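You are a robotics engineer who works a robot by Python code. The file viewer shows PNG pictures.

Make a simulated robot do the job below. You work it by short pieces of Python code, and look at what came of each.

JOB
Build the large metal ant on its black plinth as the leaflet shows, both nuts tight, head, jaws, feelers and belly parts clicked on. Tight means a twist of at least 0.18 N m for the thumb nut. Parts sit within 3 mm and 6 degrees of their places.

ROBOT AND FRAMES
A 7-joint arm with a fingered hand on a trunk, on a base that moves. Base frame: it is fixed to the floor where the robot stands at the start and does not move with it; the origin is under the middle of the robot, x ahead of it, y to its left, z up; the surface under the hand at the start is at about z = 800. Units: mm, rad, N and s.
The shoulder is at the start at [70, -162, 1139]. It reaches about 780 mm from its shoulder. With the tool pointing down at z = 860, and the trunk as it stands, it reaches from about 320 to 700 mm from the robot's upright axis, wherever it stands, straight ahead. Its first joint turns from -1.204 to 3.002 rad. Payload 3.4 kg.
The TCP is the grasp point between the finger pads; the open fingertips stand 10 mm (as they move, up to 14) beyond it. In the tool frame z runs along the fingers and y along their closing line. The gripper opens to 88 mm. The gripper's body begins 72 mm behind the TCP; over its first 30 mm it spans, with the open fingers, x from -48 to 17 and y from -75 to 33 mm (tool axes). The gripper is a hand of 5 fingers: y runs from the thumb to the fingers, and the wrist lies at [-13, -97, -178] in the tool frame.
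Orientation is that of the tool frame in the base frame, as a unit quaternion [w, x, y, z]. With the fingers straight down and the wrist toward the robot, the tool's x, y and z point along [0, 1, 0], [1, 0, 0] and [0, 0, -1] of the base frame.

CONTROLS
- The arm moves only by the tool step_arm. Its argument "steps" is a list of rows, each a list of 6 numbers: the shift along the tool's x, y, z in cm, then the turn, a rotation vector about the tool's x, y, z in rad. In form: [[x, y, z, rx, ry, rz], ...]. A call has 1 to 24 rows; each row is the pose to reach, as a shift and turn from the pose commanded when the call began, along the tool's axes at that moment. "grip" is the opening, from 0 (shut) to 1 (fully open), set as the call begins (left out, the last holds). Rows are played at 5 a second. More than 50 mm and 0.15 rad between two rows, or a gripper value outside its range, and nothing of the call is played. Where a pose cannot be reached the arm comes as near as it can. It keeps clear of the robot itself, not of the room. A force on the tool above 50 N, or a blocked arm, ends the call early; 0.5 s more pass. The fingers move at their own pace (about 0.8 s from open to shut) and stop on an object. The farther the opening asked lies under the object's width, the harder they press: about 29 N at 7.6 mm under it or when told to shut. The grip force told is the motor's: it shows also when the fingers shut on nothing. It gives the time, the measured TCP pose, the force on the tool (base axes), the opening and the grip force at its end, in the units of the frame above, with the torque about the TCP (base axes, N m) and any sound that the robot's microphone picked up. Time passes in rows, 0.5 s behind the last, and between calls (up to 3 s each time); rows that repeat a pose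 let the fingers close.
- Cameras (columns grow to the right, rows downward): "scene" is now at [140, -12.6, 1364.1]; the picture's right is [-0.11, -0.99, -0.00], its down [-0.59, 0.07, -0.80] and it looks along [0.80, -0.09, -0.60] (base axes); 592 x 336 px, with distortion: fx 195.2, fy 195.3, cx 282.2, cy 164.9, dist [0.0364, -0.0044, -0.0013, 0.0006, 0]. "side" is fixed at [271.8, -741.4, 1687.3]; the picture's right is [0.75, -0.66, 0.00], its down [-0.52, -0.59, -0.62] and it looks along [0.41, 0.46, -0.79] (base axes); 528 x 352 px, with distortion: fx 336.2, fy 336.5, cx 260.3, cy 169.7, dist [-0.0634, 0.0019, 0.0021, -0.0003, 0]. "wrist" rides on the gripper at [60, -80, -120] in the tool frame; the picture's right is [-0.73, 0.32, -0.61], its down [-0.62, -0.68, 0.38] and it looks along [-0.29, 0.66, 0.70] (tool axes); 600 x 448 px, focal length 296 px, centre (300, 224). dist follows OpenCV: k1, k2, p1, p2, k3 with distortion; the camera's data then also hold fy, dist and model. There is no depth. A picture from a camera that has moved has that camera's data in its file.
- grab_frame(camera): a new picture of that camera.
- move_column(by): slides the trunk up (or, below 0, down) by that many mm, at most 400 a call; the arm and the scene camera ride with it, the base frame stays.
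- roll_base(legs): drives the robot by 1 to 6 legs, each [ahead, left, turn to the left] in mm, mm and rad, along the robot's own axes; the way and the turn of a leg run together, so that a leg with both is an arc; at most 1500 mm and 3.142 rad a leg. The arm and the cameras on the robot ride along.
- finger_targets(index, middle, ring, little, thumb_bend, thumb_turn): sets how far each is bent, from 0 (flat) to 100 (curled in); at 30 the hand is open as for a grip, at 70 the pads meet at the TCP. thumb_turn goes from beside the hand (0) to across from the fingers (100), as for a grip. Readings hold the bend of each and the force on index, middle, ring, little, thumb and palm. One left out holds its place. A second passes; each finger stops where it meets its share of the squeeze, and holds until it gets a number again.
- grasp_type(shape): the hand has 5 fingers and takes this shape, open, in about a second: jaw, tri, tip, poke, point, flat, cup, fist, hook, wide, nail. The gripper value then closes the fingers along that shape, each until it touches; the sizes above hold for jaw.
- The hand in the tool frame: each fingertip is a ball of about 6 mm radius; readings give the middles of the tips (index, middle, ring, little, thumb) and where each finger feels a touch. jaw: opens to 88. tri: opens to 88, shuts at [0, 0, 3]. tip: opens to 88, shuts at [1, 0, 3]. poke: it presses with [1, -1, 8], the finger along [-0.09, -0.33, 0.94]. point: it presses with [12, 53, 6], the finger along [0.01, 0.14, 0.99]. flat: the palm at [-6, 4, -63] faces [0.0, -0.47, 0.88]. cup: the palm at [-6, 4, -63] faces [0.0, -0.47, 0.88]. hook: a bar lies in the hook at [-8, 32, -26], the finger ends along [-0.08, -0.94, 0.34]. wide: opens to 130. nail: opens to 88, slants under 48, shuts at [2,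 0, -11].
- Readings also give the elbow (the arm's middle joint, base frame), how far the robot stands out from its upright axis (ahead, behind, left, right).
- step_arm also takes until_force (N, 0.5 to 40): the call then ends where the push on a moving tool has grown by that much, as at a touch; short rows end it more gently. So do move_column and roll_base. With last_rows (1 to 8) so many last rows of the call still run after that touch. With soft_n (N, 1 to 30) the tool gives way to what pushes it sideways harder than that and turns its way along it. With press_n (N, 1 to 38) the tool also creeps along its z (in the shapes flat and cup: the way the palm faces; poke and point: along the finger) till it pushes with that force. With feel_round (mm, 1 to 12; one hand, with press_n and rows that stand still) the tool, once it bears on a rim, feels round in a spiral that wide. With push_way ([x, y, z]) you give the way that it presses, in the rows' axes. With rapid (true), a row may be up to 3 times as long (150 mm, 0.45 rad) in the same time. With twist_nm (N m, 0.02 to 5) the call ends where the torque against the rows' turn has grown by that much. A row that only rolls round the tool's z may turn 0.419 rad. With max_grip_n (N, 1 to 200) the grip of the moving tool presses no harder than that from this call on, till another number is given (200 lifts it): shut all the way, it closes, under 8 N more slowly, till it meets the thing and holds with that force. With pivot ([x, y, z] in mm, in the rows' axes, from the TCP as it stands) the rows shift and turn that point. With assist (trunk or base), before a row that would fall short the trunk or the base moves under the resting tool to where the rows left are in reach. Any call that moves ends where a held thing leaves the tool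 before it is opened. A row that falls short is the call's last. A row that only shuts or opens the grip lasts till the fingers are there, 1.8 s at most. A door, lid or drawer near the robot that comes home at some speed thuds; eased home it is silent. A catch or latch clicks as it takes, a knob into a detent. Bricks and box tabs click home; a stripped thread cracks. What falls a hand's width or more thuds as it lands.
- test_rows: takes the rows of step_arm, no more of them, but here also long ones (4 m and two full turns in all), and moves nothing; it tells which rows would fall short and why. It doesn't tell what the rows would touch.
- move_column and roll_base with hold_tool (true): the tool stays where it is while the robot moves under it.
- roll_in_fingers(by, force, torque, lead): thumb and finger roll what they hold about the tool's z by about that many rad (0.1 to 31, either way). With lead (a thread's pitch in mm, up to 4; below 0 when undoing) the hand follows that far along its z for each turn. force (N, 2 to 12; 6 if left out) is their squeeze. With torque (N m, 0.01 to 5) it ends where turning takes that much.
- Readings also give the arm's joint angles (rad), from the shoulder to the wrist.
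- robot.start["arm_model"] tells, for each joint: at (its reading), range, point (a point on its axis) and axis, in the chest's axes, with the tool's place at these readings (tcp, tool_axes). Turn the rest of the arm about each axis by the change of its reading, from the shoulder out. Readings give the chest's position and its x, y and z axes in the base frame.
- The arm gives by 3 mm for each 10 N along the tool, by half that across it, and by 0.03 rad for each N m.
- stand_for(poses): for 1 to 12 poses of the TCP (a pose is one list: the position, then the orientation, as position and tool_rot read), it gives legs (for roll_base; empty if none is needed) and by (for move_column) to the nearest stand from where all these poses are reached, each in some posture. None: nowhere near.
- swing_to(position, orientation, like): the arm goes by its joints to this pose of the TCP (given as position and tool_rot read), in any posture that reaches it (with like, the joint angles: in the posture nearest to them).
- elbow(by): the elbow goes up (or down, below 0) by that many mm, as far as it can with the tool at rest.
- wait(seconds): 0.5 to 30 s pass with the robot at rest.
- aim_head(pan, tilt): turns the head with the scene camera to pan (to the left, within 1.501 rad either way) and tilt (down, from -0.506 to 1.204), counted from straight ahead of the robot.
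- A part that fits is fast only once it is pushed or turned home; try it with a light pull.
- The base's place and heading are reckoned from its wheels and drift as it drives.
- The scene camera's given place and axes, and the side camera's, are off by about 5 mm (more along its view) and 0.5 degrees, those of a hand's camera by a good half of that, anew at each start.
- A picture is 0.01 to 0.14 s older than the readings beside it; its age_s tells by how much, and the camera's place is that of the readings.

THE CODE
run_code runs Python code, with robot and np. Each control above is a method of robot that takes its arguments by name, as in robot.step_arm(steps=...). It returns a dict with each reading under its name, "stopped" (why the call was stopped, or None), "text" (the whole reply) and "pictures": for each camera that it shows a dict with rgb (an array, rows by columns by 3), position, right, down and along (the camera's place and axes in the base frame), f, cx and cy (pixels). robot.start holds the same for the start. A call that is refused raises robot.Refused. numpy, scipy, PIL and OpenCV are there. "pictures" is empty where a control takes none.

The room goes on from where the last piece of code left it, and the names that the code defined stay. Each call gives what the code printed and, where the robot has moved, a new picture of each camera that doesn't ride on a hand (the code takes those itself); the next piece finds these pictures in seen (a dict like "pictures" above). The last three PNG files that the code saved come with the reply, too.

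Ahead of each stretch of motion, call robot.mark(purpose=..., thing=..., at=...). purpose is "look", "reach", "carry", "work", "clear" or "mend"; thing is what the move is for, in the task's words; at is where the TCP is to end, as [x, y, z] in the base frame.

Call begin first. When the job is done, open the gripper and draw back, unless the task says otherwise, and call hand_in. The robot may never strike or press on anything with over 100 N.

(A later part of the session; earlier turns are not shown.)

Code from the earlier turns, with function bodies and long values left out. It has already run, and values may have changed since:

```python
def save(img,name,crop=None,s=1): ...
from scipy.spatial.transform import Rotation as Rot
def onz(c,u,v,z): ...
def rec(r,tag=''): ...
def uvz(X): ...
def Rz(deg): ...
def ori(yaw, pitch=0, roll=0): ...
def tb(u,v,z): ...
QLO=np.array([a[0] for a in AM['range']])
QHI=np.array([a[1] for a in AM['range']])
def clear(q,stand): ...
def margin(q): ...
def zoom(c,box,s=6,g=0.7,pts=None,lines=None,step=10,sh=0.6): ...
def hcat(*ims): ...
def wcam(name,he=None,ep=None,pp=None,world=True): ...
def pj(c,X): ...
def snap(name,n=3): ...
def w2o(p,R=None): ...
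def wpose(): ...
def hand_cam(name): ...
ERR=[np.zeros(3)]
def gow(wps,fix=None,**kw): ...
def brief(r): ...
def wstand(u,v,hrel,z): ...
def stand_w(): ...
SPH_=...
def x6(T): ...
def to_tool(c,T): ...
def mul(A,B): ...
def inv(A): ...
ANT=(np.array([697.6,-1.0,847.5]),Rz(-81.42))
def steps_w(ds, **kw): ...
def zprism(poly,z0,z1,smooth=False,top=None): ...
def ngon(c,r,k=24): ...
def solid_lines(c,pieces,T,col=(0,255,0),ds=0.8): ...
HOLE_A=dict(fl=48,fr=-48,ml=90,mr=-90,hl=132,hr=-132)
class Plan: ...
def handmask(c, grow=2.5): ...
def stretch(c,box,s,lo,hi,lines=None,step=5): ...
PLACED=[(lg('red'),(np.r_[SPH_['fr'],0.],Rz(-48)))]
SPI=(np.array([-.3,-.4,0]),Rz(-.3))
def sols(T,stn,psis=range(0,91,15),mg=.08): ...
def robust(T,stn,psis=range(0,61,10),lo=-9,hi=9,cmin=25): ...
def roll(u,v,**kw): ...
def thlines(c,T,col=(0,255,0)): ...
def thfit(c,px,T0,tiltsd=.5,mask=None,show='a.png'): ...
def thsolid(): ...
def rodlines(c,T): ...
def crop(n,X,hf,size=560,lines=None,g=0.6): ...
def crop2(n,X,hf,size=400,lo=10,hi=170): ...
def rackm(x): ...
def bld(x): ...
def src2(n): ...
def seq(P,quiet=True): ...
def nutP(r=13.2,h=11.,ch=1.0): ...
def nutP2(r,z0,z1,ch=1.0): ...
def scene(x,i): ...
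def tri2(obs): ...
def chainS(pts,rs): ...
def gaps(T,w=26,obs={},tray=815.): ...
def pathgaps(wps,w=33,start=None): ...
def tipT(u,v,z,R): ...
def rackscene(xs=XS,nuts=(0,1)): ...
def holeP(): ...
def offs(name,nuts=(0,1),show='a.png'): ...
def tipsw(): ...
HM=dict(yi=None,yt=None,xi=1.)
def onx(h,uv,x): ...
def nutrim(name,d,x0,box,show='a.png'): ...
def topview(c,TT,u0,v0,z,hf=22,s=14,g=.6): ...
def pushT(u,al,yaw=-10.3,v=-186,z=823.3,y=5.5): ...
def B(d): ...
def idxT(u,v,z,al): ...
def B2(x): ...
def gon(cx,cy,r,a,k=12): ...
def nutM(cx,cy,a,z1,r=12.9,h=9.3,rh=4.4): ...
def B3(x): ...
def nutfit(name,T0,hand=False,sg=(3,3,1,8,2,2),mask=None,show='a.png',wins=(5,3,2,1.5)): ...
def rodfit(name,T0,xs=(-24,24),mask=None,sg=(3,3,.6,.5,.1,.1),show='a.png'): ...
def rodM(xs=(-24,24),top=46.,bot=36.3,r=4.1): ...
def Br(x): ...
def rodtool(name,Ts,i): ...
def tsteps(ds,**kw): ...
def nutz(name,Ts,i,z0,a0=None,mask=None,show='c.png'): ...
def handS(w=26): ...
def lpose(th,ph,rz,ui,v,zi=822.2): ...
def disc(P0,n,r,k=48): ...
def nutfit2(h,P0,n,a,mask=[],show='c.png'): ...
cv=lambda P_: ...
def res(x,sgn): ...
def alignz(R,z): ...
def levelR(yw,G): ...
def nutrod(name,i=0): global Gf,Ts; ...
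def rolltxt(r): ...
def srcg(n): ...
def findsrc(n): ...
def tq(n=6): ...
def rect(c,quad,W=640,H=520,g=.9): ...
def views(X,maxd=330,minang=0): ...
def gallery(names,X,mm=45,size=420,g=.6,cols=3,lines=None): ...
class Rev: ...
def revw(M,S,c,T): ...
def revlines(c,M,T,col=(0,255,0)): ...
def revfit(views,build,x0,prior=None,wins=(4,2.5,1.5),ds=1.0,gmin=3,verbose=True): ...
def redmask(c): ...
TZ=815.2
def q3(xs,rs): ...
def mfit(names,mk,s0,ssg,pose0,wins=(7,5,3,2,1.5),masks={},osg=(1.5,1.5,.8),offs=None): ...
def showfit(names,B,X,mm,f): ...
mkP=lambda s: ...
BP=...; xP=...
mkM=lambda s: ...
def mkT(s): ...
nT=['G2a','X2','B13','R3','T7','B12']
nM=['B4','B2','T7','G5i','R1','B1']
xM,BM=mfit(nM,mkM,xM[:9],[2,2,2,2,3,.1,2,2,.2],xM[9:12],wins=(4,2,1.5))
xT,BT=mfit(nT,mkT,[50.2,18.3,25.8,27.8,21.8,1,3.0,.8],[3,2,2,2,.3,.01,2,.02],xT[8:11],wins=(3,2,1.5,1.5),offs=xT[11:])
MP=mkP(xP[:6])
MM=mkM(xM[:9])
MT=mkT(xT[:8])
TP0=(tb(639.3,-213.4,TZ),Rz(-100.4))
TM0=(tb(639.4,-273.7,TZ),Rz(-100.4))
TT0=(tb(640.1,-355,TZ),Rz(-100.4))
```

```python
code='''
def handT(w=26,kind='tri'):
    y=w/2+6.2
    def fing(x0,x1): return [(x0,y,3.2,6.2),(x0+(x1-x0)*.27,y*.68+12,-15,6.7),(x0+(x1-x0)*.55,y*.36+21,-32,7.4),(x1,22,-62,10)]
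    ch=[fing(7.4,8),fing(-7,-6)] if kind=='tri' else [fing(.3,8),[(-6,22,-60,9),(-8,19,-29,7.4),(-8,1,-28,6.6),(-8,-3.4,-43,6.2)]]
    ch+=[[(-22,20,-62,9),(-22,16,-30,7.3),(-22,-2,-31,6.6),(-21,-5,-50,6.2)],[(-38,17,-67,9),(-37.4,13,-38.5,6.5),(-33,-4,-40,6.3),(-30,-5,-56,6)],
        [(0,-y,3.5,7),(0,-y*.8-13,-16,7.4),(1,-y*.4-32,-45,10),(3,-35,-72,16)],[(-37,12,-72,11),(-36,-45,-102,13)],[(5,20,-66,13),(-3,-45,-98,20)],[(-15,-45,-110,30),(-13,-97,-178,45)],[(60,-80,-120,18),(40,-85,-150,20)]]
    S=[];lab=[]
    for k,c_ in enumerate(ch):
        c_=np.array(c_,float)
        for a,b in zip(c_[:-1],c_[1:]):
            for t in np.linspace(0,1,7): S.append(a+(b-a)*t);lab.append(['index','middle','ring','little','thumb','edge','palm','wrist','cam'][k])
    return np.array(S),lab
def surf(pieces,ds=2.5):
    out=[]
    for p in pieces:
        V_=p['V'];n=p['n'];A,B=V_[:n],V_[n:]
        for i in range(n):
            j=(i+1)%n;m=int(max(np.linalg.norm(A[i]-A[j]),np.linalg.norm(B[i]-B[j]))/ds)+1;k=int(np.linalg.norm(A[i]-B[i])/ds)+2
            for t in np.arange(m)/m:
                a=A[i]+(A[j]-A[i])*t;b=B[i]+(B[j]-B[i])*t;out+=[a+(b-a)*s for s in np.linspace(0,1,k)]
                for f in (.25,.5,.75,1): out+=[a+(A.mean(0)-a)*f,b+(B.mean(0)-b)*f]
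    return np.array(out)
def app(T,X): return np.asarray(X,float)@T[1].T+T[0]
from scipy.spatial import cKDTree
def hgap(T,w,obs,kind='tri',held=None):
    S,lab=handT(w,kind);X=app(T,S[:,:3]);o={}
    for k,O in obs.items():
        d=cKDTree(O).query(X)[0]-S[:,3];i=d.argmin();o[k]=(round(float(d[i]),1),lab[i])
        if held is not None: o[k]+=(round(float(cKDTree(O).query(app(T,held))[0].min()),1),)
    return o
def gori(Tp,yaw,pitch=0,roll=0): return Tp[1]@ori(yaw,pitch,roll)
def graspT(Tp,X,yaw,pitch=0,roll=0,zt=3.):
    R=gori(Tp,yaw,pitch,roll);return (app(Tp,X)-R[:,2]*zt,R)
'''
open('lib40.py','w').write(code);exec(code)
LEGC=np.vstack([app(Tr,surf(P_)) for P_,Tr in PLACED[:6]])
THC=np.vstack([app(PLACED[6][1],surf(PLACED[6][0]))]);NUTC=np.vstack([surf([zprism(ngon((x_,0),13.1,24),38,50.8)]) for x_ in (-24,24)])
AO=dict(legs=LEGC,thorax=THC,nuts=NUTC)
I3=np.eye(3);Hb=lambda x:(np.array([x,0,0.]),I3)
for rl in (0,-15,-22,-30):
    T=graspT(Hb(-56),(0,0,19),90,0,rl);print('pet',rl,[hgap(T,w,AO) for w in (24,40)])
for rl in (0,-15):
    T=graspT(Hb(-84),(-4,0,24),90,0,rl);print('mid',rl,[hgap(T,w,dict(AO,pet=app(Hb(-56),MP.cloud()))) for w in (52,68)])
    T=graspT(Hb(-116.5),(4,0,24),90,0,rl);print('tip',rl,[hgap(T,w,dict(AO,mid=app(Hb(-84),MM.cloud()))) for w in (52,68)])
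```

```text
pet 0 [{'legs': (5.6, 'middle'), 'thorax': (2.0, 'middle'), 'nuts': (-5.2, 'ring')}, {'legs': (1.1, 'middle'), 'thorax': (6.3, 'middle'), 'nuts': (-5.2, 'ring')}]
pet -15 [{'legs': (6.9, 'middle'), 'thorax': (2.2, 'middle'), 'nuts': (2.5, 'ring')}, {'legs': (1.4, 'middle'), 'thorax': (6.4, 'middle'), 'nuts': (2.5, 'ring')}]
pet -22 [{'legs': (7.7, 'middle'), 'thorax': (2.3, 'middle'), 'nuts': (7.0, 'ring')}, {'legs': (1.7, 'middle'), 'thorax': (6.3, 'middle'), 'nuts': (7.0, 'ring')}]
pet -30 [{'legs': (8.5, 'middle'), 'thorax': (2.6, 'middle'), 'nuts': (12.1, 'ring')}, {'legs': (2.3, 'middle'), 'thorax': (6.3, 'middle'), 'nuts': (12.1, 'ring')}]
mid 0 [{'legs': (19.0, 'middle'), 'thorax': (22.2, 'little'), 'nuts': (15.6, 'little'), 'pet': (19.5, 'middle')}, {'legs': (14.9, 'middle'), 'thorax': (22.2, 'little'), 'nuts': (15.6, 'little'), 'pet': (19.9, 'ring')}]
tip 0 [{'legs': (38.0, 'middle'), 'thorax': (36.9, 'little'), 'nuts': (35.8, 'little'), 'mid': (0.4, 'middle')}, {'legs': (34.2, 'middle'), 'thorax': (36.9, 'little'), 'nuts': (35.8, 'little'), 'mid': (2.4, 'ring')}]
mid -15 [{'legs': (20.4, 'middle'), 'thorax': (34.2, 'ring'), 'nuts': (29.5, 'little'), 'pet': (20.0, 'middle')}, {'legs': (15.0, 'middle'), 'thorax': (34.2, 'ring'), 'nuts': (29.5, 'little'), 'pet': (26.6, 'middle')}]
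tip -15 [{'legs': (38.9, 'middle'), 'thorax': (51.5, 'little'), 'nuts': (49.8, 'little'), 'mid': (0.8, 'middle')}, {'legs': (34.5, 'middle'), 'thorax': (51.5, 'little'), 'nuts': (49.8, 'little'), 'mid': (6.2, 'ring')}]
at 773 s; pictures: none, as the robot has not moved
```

```python
TS=mul(ANT,SPI);TS=(np.array([698.8,-1.5,847.0]),Rz(-81.15))
HP=lambda x,y=0:mul(TS,(np.array([x,y,0.]),I3))
def pairs(pit,rl):
    return dict(pet=[graspT(T,(-1,0,19),90,pit,rl) for T in (TP0,HP(-56))],mid=[graspT(T,(-4,0,24),90,pit,rl*0) for T in (TM0,HP(-84))],tip=[graspT(T,(2,0,24),90,pit,-10) for T in (TT0,HP(-116.5))])
print(stand_w(),uvz(HP(-116.5)[0]))
for pit in (0,-10):
  G_=pairs(pit,-22);print('pitch',pit)
  for z in (1125,1190):
    for v in (-200,-100,-50,0,50,100,150,200,250):
        stn=wstand(26,v,66.75,z);print(z,v,[(k,[round(robust(T,stn,cmin=20)[0],2) for T in Ts_]) for k,Ts_ in G_.items()])
```

```text
[  29.96 -101.43   66.75 1126.9 ] [647.94 238.05 847.  ]
pitch 0
1125 -200 [('pet', [0.47, 0]), ('mid', [0.46, 0]), ('tip', [0.43, 0])]
1125 -100 [('pet', [0.53, 0]), ('mid', [0.45, 0.18]), ('tip', [0.47, 0])]
1125 -50 [('pet', [0.48, 0]), ('mid', [0.46, 0.32]), ('tip', [0.39, 0])]
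1125 0 [('pet', [0.47, 0]), ('mid', [0.41, 0.55]), ('tip', [0.28, 0])]
1125 50 [('pet', [0.46, 0]), ('mid', [0.28, 0.65]), ('tip', [0.1, 0])]
1125 100 [('pet', [0.44, 0]), ('mid', [0.12, 0.55]), ('tip', [0, 0])]
1125 150 [('pet', [0.3, 0]), ('mid', [0, 0.46]), ('tip', [0, 0])]
1125 200 [('pet', [0, 0]), ('mid', [0, 0.45]), ('tip', [0, 0])]
1125 250 [('pet', [0, 0]), ('mid', [0, 0.37]), ('tip', [0, 0])]
1190 -200 [('pet', [0.45, 0]), ('mid', [0.64, 0]), ('tip', [0.6, 0])]
1190 -100 [('pet', [0.65, 0]), ('mid', [0.42, 0]), ('tip', [0.4, 0])]
1190 -50 [('pet', [0.68, 0]), ('mid', [0.45, 0.08]), ('tip', [0.15, 0])]
1190 0 [('pet', [0.66, 0]), ('mid', [0.16, 0.21]), ('tip', [0, 0])]
1190 50 [('pet', [0.41, 0]), ('mid', [0, 0.57]), ('tip', [0, 0])]
1190 100 [('pet', [0.24, 0]), ('mid', [0, 0.72]), ('tip', [0, 0])]
1190 150 [('pet', [0, 0]), ('mid', [0, 0.69]), ('tip', [0, 0])]
1190 200 [('pet', [0, 0]), ('mid', [0, 0.66]), ('tip', [0, 0])]
1190 250 [('pet', [0, 0]), ('mid', [0, 0.59]), ('tip', [0, 0])]
pitch -10
1125 -200 [('pet', [0.54, 0]), ('mid', [0.48, 0]), ('tip', [0.44, 0])]
1125 -100 [('pet', [0.54, 0.03]), ('mid', [0.46, 0.12]), ('tip', [0.49, 0])]
1125 -50 [('pet', [0.49, 0.16]), ('mid', [0.48, 0.28]), ('tip', [0.45, 0.15])]
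1125 0 [('pet', [0.48, 0.31]), ('mid', [0.48, 0.46]), ('tip', [0.34, 0.29])]
1125 50 [('pet', [0.5, 0.49]), ('mid', [0.36, 0.63]), ('tip', [0, 0.49])]
1125 100 [('pet', [0.48, 0.54]), ('mid', [0.11, 0.64]), ('tip', [0, 0.57])]
1125 150 [('pet', [0.37, 0.56]), ('mid', [0, 0.67]), ('tip', [0, 0.62])]
1125 200 [('pet', [0, 0.56]), ('mid', [0, 0.58]), ('tip', [0, 0.59])]
1125 250 [('pet', [0, 0.51]), ('mid', [0, 0.48]), ('tip', [0, 0.53])]
1190 -200 [('pet', [0.6, 0]), ('mid', [0.65, 0]), ('tip', [0.63, 0])]
1190 -100 [('pet', [0.71, 0]), ('mid', [0.64, 0]), ('tip', [0.52, 0])]
1190 -50 [('pet', [0.67, 0]), ('mid', [0.55, 0.05]), ('tip', [0.19, 0])]
1190 0 [('pet', [0.67, 0.06]), ('mid', [0.23, 0.18]), ('tip', [0, 0.07])]
1190 50 [('pet', [0.68, 0.2]), ('mid', [0, 0.41]), ('tip', [0, 0.21])]
1190 100 [('pet', [0.33, 0.48]), ('mid', [0, 0.79]), ('tip', [0, 0.45])]
1190 150 [('pet', [0, 0.64]), ('mid', [0, 0.77]), ('tip', [0, 0.67])]
1190 200 [('pet', [0, 0.69]), ('mid', [0, 0.69]), ('tip', [0, 0.7])]
1190 250 [('pet', [0, 0.67]), ('mid', [0, 0.62]), ('tip', [0, 0.67])]
at 773 s; pictures: none, as the robot has not moved
```

```python
up=lambda T,h,d=(0,0,0):(T[0]+np.array([0,0,h])+np.array(d,float),T[1])
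def simbelly(v,z,pit,rlP=-22,pitM=None,rlT=-8,quiet=False):
    pitM=pit if pitM is None else pitM
    A=[graspT(T,(-1,0,19),90,pit,rlP) for T in (TP0,HP(-56))];B=[graspT(T,(-4,0,24),90,pitM,0) for T in (TM0,HP(-84))];C=[graspT(T,(2,0,24),90,pitM,rlT) for T in (TT0,HP(-116.5))]
    p,R=wpose();pl=Plan();res=[]
    def st(l,wps): pl.go(wps,l,quiet=quiet);res.append((pl.o[:,0].all(),pl.o[:,1].min(),pl.o[:,2].min(),pl.o[:,3].min()))
    st('toP',[(p+[0,0,30],R),up(A[0],75),A[0]]);st('lift',[up(A[0],100)])
    if not quiet: pl.stand(v=v,z=z,u=28)
    else: pl.stn[:2]=wstand(28,v,64,0)[:2];pl.stn[3]=z
    st('plP',[up(A[1],70),A[1]]);st('toM',[up(A[1],70),up(B[0],100),B[0]]);st('plM',[up(B[0],105),up(B[1],75),B[1]]);st('toT',[up(B[1],70),up(C[0],100),C[0]]);st('plT',[up(C[0],105),up(C[1],75),C[1]])
    res=np.array(res,float);return res[:,0].all(),res[:,1:].min(0).round(2),res[:,1].round()
for v in (0,25):
  for z in (1100,1127):
    for pit in (-10,-16):
        print(v,z,pit,simbelly(v,z,pit,quiet=True))
for pit in (-10,-16):
    T=graspT(Hb(-56),(-1,0,19),90,pit,-22);print('pet',pit,[hgap(T,w,AO) for w in (24,35)])
```

```text
0 1100 -10 (np.False_, array([16.57,  0.02,  0.46]), array([43., 79., 33., 34., 18., 17., 33.]))
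0 1100 -16 (np.False_, array([23.59,  0.02,  0.55]), array([43., 88., 45., 46., 27., 24., 44.]))
0 1127 -10 (np.False_, array([23.21,  0.02,  0.33]), array([43., 79., 36., 37., 23., 45., 38.]))
0 1127 -16 (np.False_, array([28.81,  0.02,  0.55]), array([43., 88., 49., 51., 34., 29., 49.]))
25 1100 -10 (np.False_, array([1.54, 0.02, 0.44]), array([43., 79., 34., 35.,  2.,  3., 32.]))
25 1100 -16 (np.False_, array([18.64,  0.02,  0.55]), array([43., 88., 47., 48., 21., 19., 43.]))
25 1127 -10 (np.False_, array([-10.67,   0.02,   0.32]), array([ 43.,  79.,  38.,  39., -11., -10.,  38.]))
25 1127 -16 (np.False_, array([25.32,  0.02,  0.55]), array([43., 88., 51., 52., 26., 25., 49.]))
pet -10 [{'legs': (6.2, 'middle'), 'thorax': (3.7, 'middle'), 'nuts': (8.3, 'ring')}, {'legs': (3.7, 'middle'), 'thorax': (6.6, 'middle'), 'nuts': (8.3, 'ring')}]
pet -16 [{'legs': (5.4, 'middle'), 'thorax': (3.9, 'middle'), 'nuts': (8.9, 'ring')}, {'legs': (3.3, 'middle'), 'thorax': (7.2, 'middle'), 'nuts': (8.9, 'ring')}]
at 773 s; pictures: none, as the robot has not moved
```

```python
simbelly(0,1127,-14)
print(QLO,QHI)
```

```text
toP      ok clr  43 mg 0.30 |q6| 0.54 [ 0.06  2.06 -1.23  1.81 -2.01  0.57 -1.72] psi 21 clr 85 [ 640. -211.  837.] [-10. -14. -22.]
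lift     ok clr  85 mg 0.22 |q6| 0.52 [ 0.08  2.34 -1.2   1.87 -1.59  0.54 -2.09] psi 19 clr 87 [ 640. -211.  937.] [-10. -14. -22.]
stand    ok clr  62 mg 0.22 |q6| 0.54 [ 0.08  2.34 -1.2   1.87 -1.59  0.54 -2.09] psi 19 clr 62 [ 638. -110.  937.] [-10. -14. -22.]
plP      ok clr  45 mg 0.23 |q6| 0.54 [-0.87  2.29 -0.04  1.48 -1.53  0.76 -2.04] psi 27 clr 45 [668. 183. 869.] [  9. -14. -22.]
toM      FAIL clr  47 mg 0.02 |q6| 0.49 [ 1.58  2.37 -1.9   1.34 -1.57  0.86 -2.98] psi 75 clr 171 [ 639. -268.  842.] [-11. -14.  -0.]
plM      FAIL clr  32 mg 0.02 |q6| 0.83 [-0.78  1.93  0.27  1.51 -1.66  0.83 -2.04] psi 56 clr 50 [658. 211. 874.] [  9. -14.   0.]
toT      FAIL clr  27 mg 0.02 |q6| 0.57 [ 1.31  2.35 -2.12  1.18 -1.42  0.57 -2.98] psi 48 clr 180 [ 612. -390.  843.] [-22. -12. -14.]
plT      FAIL clr  46 mg 0.02 |q6| 0.62 [-0.94  2.07  0.36  1.47 -1.65  0.91 -1.99] psi 51 clr 46 [649. 237. 874.] [  9. -14.  -8.]
[-1.15 -0.4  -2.57  0.03 -2.86 -1.41 -3.  ] [2.97 2.57 2.57 2.51 2.86 1.41 3.  ]
at 773 s; pictures: none, as the robot has not moved
```

```python
def carry(Tp,Tq,stn,h=(105,75),psis=range(0,61,10),verbose=False,via=None):
    o=[]
    for ps,q in sols(Tp,stn,psis,mg=.1):
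        if not(q[1]>1.0 and q[0]<1.6) or clear(q,stn)<25: continue
        pl=Plan(q,stn);pl.go([up(Tp,h[0])]+(via or [])+[up(Tq,h[1]),Tq],quiet=True)
        if pl.o[:,0].all(): o.append((round(min(pl.o[:,2].min(),margin(q)),2),round(pl.o[:,1].min()),round(pl.o[:,3].min(),2),ps,q.round(2),pl.q.round(2)))
    o.sort(key=lambda a:-min(a[0]*100,a[1]));return o
for pit in (-8,-15):
  B=[graspT(T,(-4,0,24),90,pit,0) for T in (TM0,HP(-84))];C=[graspT(T,(2,0,24),90,pit,-8) for T in (TT0,HP(-116.5))]
  for v in (-40,-15,10):
    for z in (1090,1127):
        stn=wstand(28,v,66.75,z);print(pit,v,z,'M',[a[:4] for a in carry(*B,stn)[:1]],'T',[a[:4] for a in carry(*C,stn)[:1]])
```

```text
-8 -40 1090 M [(np.float64(0.09), 39, np.float64(0.24), 30)] T [(np.float64(0.09), 27, np.float64(0.26), 30)]
-8 -40 1127 M [(np.float64(0.14), 42, np.float64(0.31), 40)] T [(np.float64(0.1), 31, np.float64(0.01), 10)]
-8 -15 1090 M [(np.float64(0.1), 40, np.float64(0.25), 30)] T [(np.float64(0.09), 29, np.float64(0.25), 30)]
-8 -15 1127 M [(np.float64(0.12), 40, np.float64(0.44), 50)] T [(np.float64(0.12), 34, np.float64(0.34), 50)]
-8 10 1090 M [(np.float64(0.1), 40, np.float64(0.2), 30)] T [(np.float64(0.09), 31, np.float64(0.26), 30)]
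-8 10 1127 M [(np.float64(0.12), 44, np.float64(0.4), 50)] T [(np.float64(0.1), 35, np.float64(0.01), 10)]
-15 -40 1090 M [(np.float64(0.15), 52, np.float64(0.52), 40)] T [(np.float64(0.15), 41, np.float64(0.68), 50)]
-15 -40 1127 M [(np.float64(0.2), 57, np.float64(0.47), 40)] T [(np.float64(0.13), 47, np.float64(0.46), 40)]
-15 -15 1090 M [(np.float64(0.15), 54, np.float64(0.51), 40)] T [(np.float64(0.15), 45, np.float64(0.66), 50)]
-15 -15 1127 M [(np.float64(0.2), 61, np.float64(0.49), 40)] T [(np.float64(0.19), 50, np.float64(0.6), 50)]
-15 10 1090 M [(np.float64(0.15), 57, np.float64(0.42), 40)] T [(np.float64(0.15), 46, np.float64(0.57), 50)]
-15 10 1127 M [(np.float64(0.2), 62, np.float64(0.38), 40)] T [(np.float64(0.2), 51, np.float64(0.49), 50)]
at 773 s; pictures: none, as the robot has not moved
```

```python
r=rec(robot.step_arm(steps=[[0,0,0,0,0,a] for a in (0.02,0.04,0.04)]));brief(r)
PIT=-13
A0=graspT(TP0,(-1,0,19),90,PIT,-22)
p,R=wpose();wps=[(p+[0,0,.8],R,0.5),(p+[0,0,28],R,10),(tb(668,60,950),ori(-8,-4,-7)),(tb(642,-170,930),A0[1]),up(A0,32)+(18,)]
pl=Plan();pl.go([w[:2] for w in wps])
if pl.o[:,0].all() and r['ft_torque'][2]>0.22:
    robot.mark(purpose='reach',thing='small belly part',at=[float(a) for a in w2o(A0[0])]);ERR[0]=np.zeros(3)
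    r=gow(wps,grip=0.45,fix=0)
    c=snap('A1');save(zoom(c,(0,0,600,448),2,step=50,lines=revlines(c,MP,TP0)+revlines(c,MM,TM0)),'a.png')
```

```text
t 773.6 F [0.4, 1.7, 0.8] T [0.02, -0.03, 0.27] w 16.6 ff 20.5 [12.2, 11.6, 0.1, 0.0, 18.5, 0.0] q [-0.815, 2.26, 0.077, 1.553, -1.822, 0.787, -1.311]
   > touch: [[5.9, 10.9, 3.1], [-5.3, 14.0, 4.0], -, -, [1.6, -10.5, 2.7]]
go       ok clr  42 mg 0.30 |q6| 0.59 [ 0.14  2.15 -1.25  1.86 -1.95  0.59 -1.79] psi 24 clr 85 [ 640. -211.  869.] [-10. -13. -22.]
t 779.3 F [-0.1, 0.1, 0.5] T [0.0, 0.02, -0.03] w 39.7 ff 0.2 [0.0, 0.1, 0.0, 0.1, 0.1, 0.0] q [0.143, 2.162, -1.262, 1.88, -1.976, 0.59, -1.752]
   world [ 587.54 -324.82  867.8 ] [-10.65 -12.82 -21.64] err [-1.98  1.64 -1.11] psi 23 clear 84
at 779 s; pictures: scene, side, a.png
```

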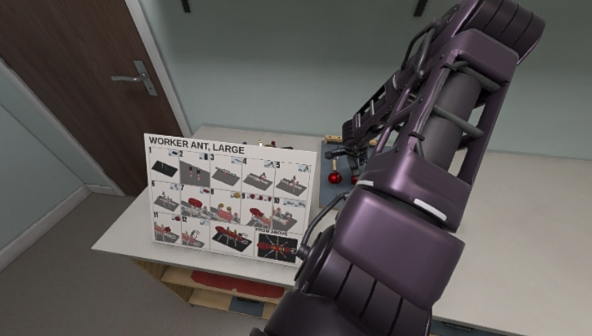

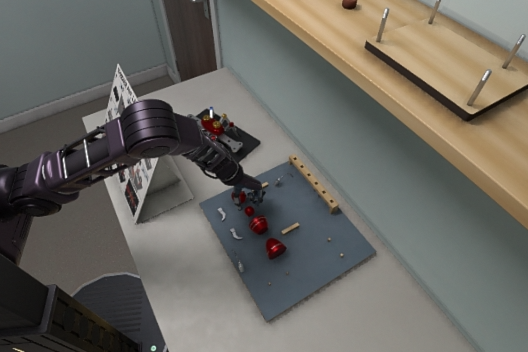

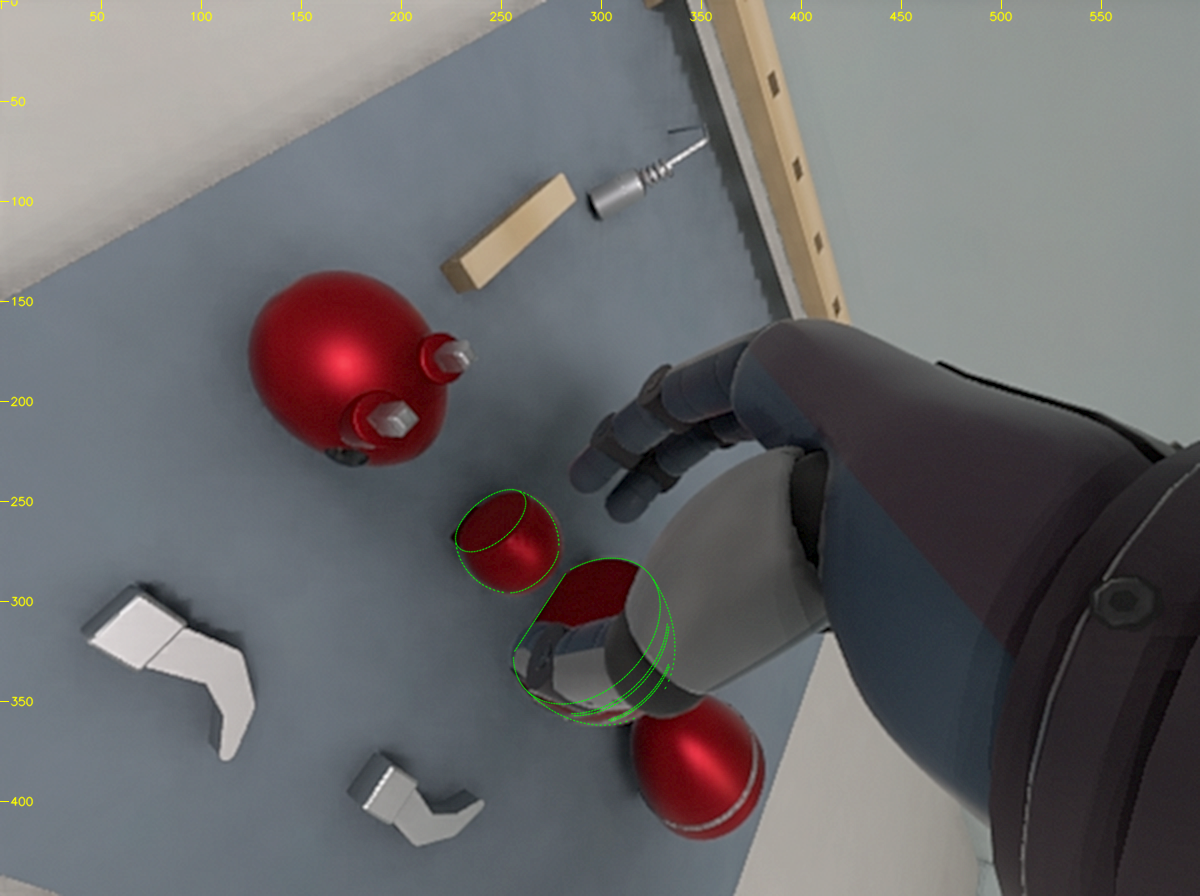

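```python
code='''
def rfit1(name,M,T0,sg=(4,4,.7,.5,.1,.1),wins=(6,4,2,1.5),mask=None,hand=False,show='a.png',extra=[],gmin=2,lo=None):
    c=hand_cam(name) if hand else wcam(name);m=(handmask(c) if mask is None else mask)+list(extra)
    mk=lambda x:(T0[0]+T0[1]@x[:3],T0[1]@Rot.from_euler('ZYX',x[3:],degrees=True).as_matrix())
    x=revfit([(c,m)],lambda x:[(M,mk(x))],np.zeros(6),lambda x:x/np.array(sg),wins=wins,gmin=gmin);T=mk(x)
    if show:
        uv=pj(c,app(T,M.cloud()));m0=(uv.min(0)+uv.max(0))/2;half=max(np.ptp(uv,axis=0).max()/2+14,40);b=(m0[0]-half,m0[1]-half,m0[0]+half,m0[1]+half);s=300/half
        save(hcat(zoom(c,b,s,g=.55,step=20),zoom(c,b,s,g=.55,step=20,lines=revlines(c,M,T)+[(np.vstack([k,k[:1]]),(255,120,0)) for k in m])),show)
    return T
'''
open('lib41.py','w').write(code);exec(code)
TP1=rfit1('A1',MP,TP0);print(uvz(TP1[0]));c=wcam('A1');print(to_tool(c,(app(TP1,(-1,0,19)),I3))[0])
TT1=rfit1('A1',MT,TT0,show='b.png');print(uvz(TT1[0]))
```

```text
revfit n [131] median 0.21  x [ 1.78  0.67 -0.36 -0.04  0.01  0.  ]  sd [0.36 0.23 0.48 0.42 0.1  0.1 ]
[ 639.98 -215.18  814.84]
[ 8.21  9.81 31.81]
revfit n [231] median 0.36  x [-1.8  -0.64 -0.11 -0.18 -0.    0.  ]  sd [0.94 0.2  0.41 0.43 0.1  0.1 ]
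[ 639.45 -353.2   815.09]
at 779 s; pictures: a.png, b.png
```

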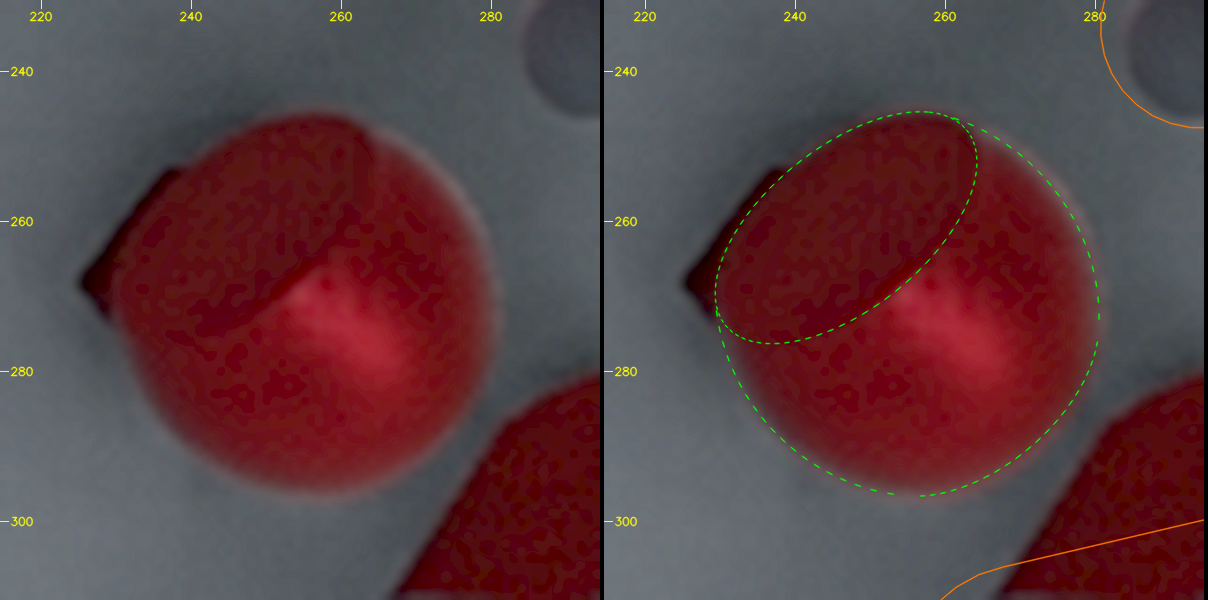

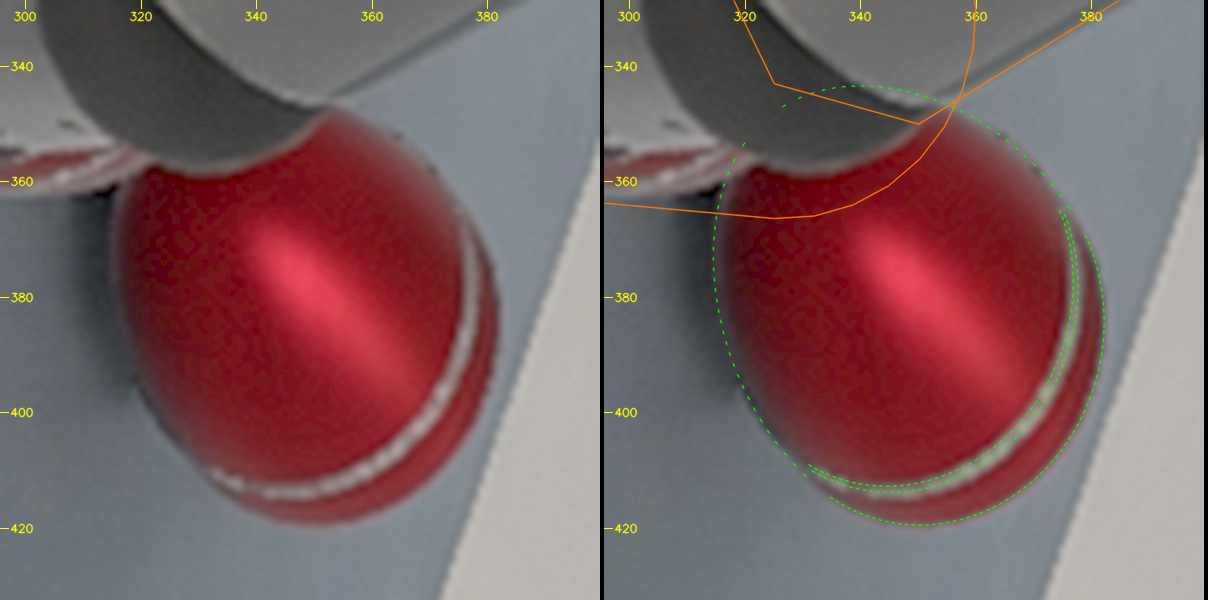

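```python
A0=graspT(TP1,(-.5,0,19),90,PIT,-22);p,R=wpose();d=A0[0]-p;print(d)
r=steps_w([d*[.4,.4,.15],d*[.9,.9,.42],d*[1,1,.7],d*[1,1,.92],d],until_force=6)
c=snap('A2');TP2=rfit1('A2',MP,TP1);print(uvz(TP2[0]),to_tool(c,(app(TP2,(0,0,MP.zc)),I3))[0],r['fingertips'])
```

```text
[  2.27  -3.96 -31.25]
t 781.1 F [-0.8, 0.5, -0.7] T [0.0, -0.02, 0.0] w 39.7 ff 0.1 [0.0, 0.0, 0.0, 0.0, 0.0, 0.1] q [0.154, 2.075, -1.297, 1.838, -2.079, 0.593, -1.674]
   moved [  0.44  -5.69 -30.5 ] world [ 587.99 -330.51  837.3 ] [-10.59 -12.82 -21.81] clear 88
revfit n [89] median 0.24  x [ 1.06  0.23  0.22  0.32  0.01 -0.  ]  sd [0.38 0.25 0.44 0.42 0.1  0.1 ]
[ 640.21 -216.23  815.06] [1.11 2.16 4.51] [[8.1, 26.1, 2.4], [-6.6, 25.6, 3.1], [-20.8, -6.2, -46.5], [-30.7, -6.6, -52.0], [-0.3, -26.4, 1.6]]
at 781 s; pictures: scene, side, a.png
```

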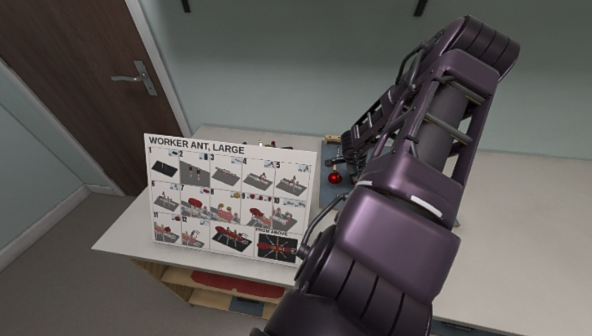

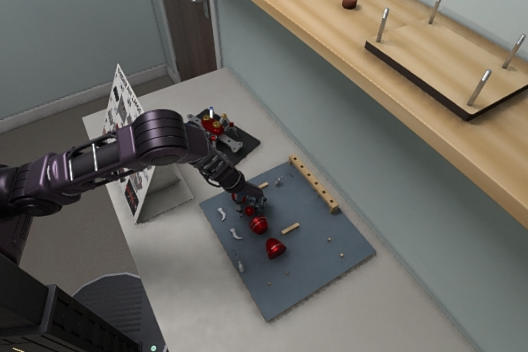

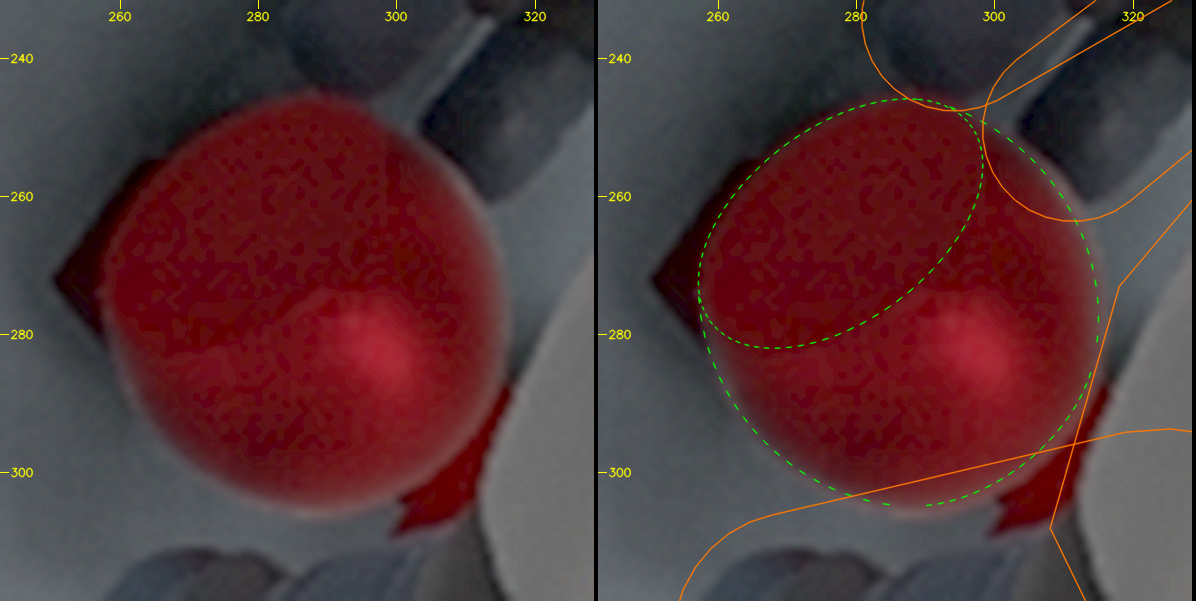

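```python
for n,T,pts in (('A1',TP1,[(224.8,268.4),(237.2,252.8)]),('A2',TP2,[(250.2,272.3),(264.3,254.6)])):
    c=wcam(n);print(n,[app(inv(T),onz(c,*uv,T[0][2])).round(2) for uv in pts])
c=wcam('T7');print([app(inv(BP['T7'][1]),onz(c,*uv,TZ)).round(2) for uv in [(91,193.8),(112,195)]])
save(hcat(stretch(wcam('A2'),(242,236,326,316),7,10,130),stretch(wcam('T7'),(72,146,132,202),10,20,160)),'a.png')
```

```text
A1 [array([-7.55, -7.25, -0.  ]), array([-7.73,  5.75, -0.  ])]
A2 [array([-7.7 , -7.46, -0.  ]), array([-7.18,  5.93, -0.  ])]
[array([ 7.66, -6.79,  0.34]), array([8.95, 6.15, 0.34])]
at 781 s; pictures: a.png
```

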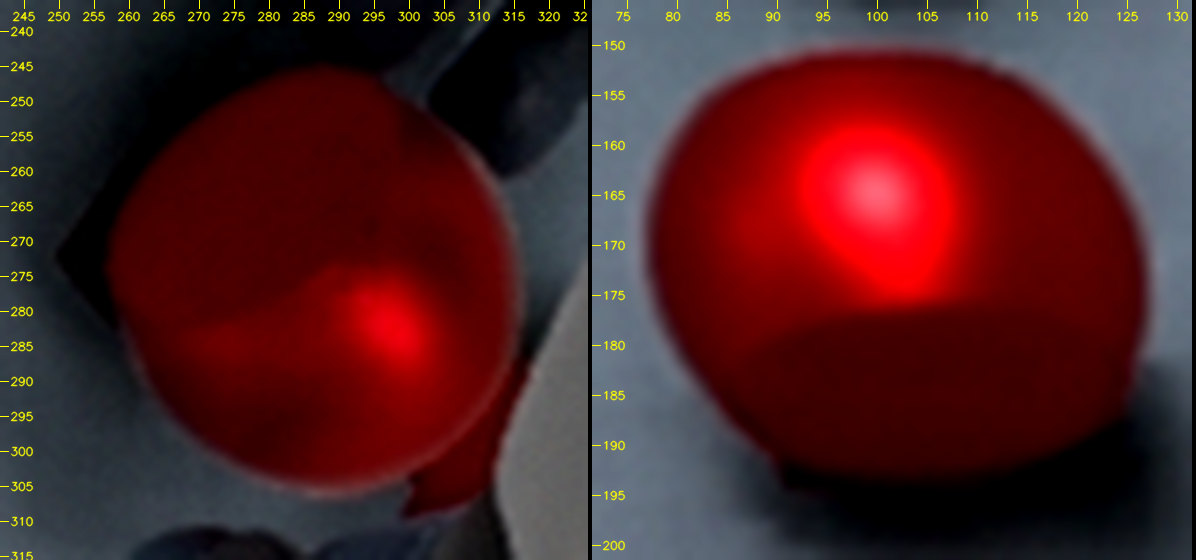

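```python
MP=Rev(-10,10,q3([-10,0,10],[12.1,15,12.1]),18.)
r=tsteps([(.7,1.2,0)]*5,grip=0.,max_grip_n=16);print(r['fingertips'])
c=snap('A3');TP3=rfit1('A3',MP,(np.r_[TP2[0][:2],TZ],TP2[1]),sg=(4,4,1,2,1,1));print(uvz(TP3[0]),to_tool(c,(app(TP3,(0,0,MP.zc)),I3))[0],app(inv(TP3),onz(c,250,273,TP3[0][2])))
```

```text
t 782.6 F [-0.6, 0.5, -0.2] T [0.0, 0.02, 0.01] w 21.7 ff 16.6 [8.3, 6.7, 0.0, 0.0, 15.1, 0.1] q [0.152, 2.072, -1.293, 1.834, -2.075, 0.595, -1.676]
   > mean force: [0.32, -0.09, -0.05]
   > touch: [[6.7, 13.0, 3.1], [-6.4, 12.7, 3.1], -, -, [1.0, -15.2, 2.0]]
   moved [ 1.21 -0.47 -1.2 ] world [ 589.2  -330.98  836.1 ] [-10.59 -12.82 -21.81] clear 88
[[6.7, 16.8, 2.8], [-7.6, 16.6, 3.5], [-21.1, -6.5, -50.6], [-30.2, -6.2, -55.7], [-0.5, -19.3, 2.6]]
revfit n [48] median 0.16  x [ 0.95 -0.37 -0.21  0.42 -0.39  0.01]  sd [0.69 0.54 0.89 1.08 0.64 1.  ]
[ 639.85 -217.19  814.99] [0.02 0.14 3.39] [-9.1  -6.55  0.06]
at 783 s; pictures: scene, side, a.png
```

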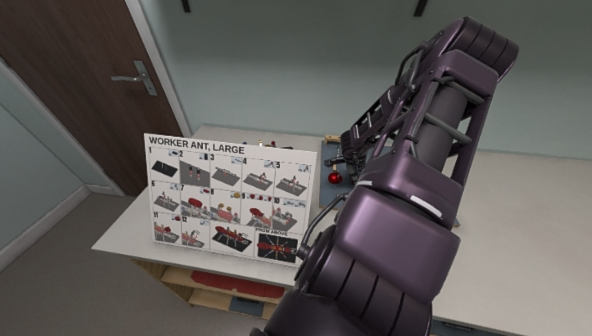

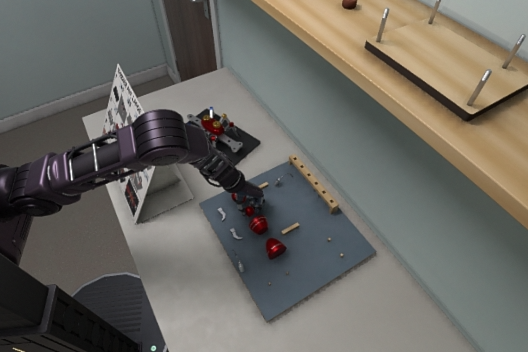

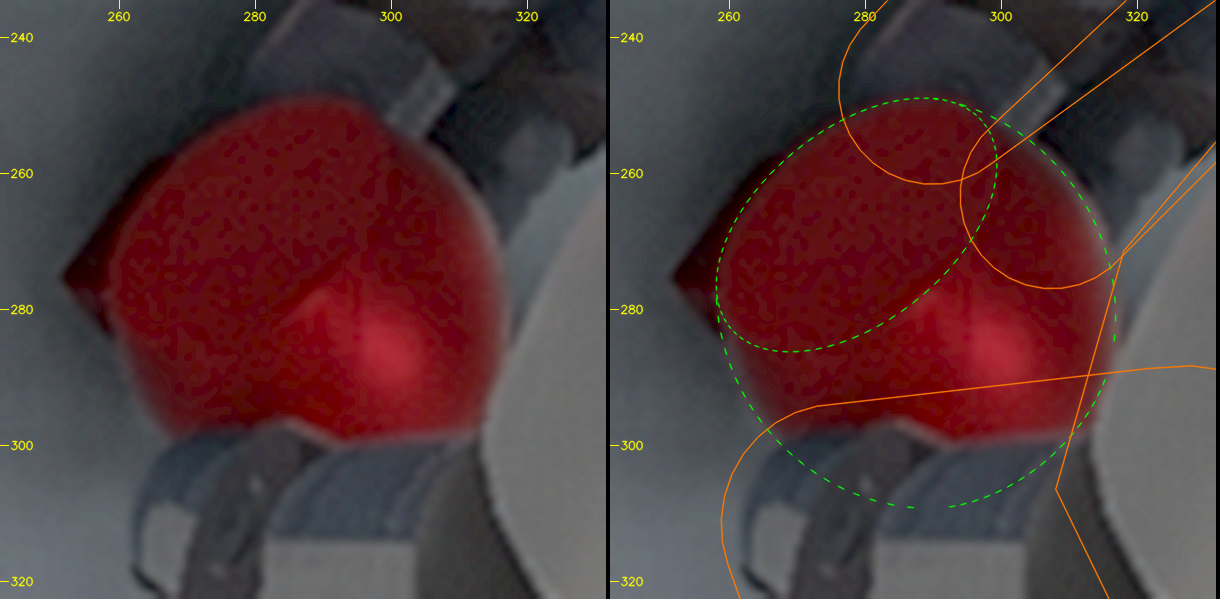

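```python
robot.mark(purpose='carry',thing='small belly part',at=[float(a) for a in w2o(graspT(HP(-56),(0,0,18),90,PIT,-22)[0])])
GP=to_tool(c,TP3)
r=steps_w([(0,0,z) for z in (1.5,4,8,13,19,26,32,35)],until_force=10);print(r['fingertips'])
c=snap('A4');save(zoom(c,(170,215,330,345),7,g=.5),'a.png')
```

```text
t 784.7 F [0.2, 0.2, -0.3] T [0.07, -0.01, 0.0] w 20.9 ff 16.1 [8.1, 7.2, 0.0, 0.1, 14.9, 0.1] q [0.134, 2.173, -1.267, 1.866, -1.951, 0.569, -1.778]
   > touch: [[5.7, 13.2, 3.5], [-7.4, 12.2, 3.1], -, -, [0.0, -16.0, 1.7]]
   moved [ 1.78  0.75 36.3 ] world [ 590.98 -330.23  872.4 ] [-10.59 -12.82 -21.81] clear 89
[[6.7, 16.8, 2.8], [-7.6, 16.6, 3.5], [-21.2, -4.3, -55.5], [-30.5, -4.9, -59.2], [-0.5, -18.1, 1.9]]
at 785 s; pictures: scene, side, a.png
```

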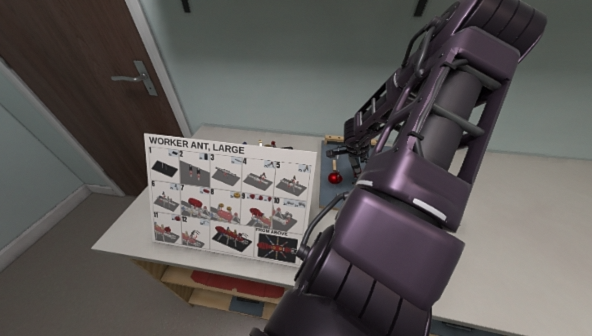

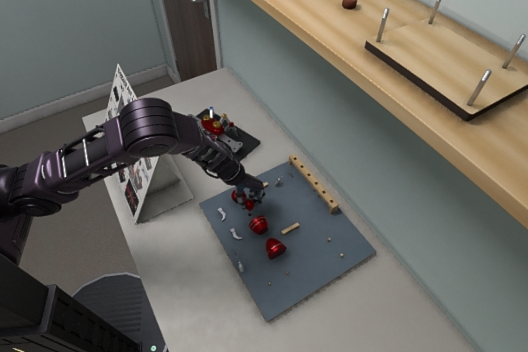

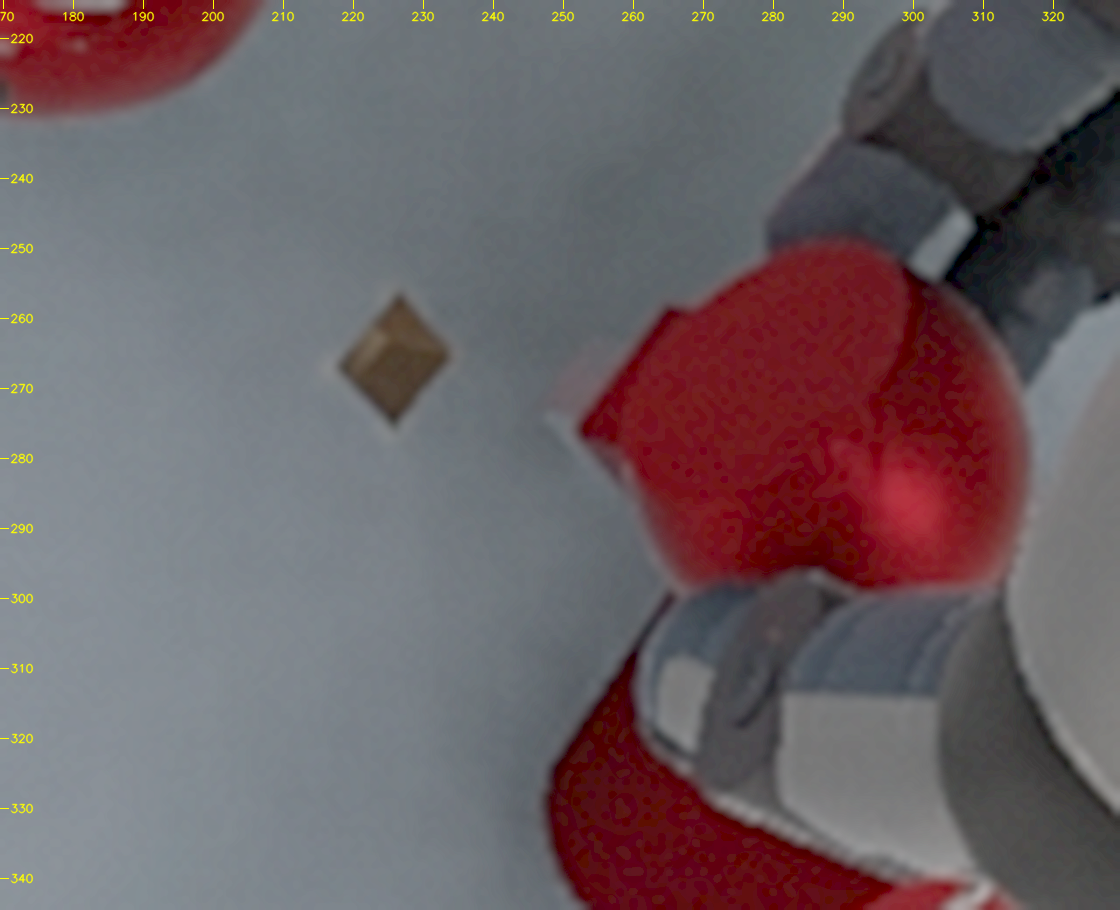

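```python
c=wcam('A4');Hh=np.array([uvz(onz(c,*uv,TZ)) for uv in [(226.7,256.5),(234,265.3),(226,275.3),(218,266.8)]]);print(Hh.round(2),Hh.mean(0))
TTx=rfit1('A4',MT,TT1,show=None);print(uvz(TTx[0]),uvz(TT1[0]),uvz(TP1[0]))
thumbm=lambda c:[handmask(c)[i] for i in (0,3,4)]
G4=rfit1('A4',MP,GP,sg=(1,1,1,2,2,2),hand=True,mask=thumbm(c),wins=(2,1.5),show='b.png');print(x6(GP),x6(G4),app(G4,(0,0,18)))
h=hand_cam('A4');sq=lambda a,z0,z1,x=0,y=0:zprism([(x-a,y-a),(x+a,y-a),(x+a,y+a),(x-a,y+a)],z0,z1)
save(hcat(stretch(h,(238,248,280,292),14,60,150),stretch(h,(238,248,280,292),14,60,150,lines=solid_lines(h,[sq(7,0,5),sq(3.8,-10,0)],G4,ds=.4))),'a.png')
```

```text
[[ 644.7  -210.49  815.2 ]
 [ 644.53 -219.07  815.2 ]
 [ 636.07 -219.12  815.2 ]
 [ 635.96 -210.47  815.2 ]] [ 640.32 -214.79  815.2 ]
revfit n [234] median 0.34  x [ 2.25  1.43  0.7   0.12 -0.01 -0.  ]  sd [0.85 0.17 0.4  0.42 0.1  0.1 ]
[ 640.89 -355.45  815.79] [ 639.45 -353.2   815.09] [ 639.98 -215.18  814.84]
revfit n [89] median 0.26  x [ 0.34  0.    0.27 -0.1  -1.26 -0.01]  sd [0.43 0.59 0.59 0.83 0.65 1.72]
[   6.43    4.14   19.73  179.16  -21.24 -166.86] [   6.02    4.09   19.61  179.57  -20.04 -167.01] [-0.02  0.09  3.13]
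at 785 s; pictures: b.png, a.png
```

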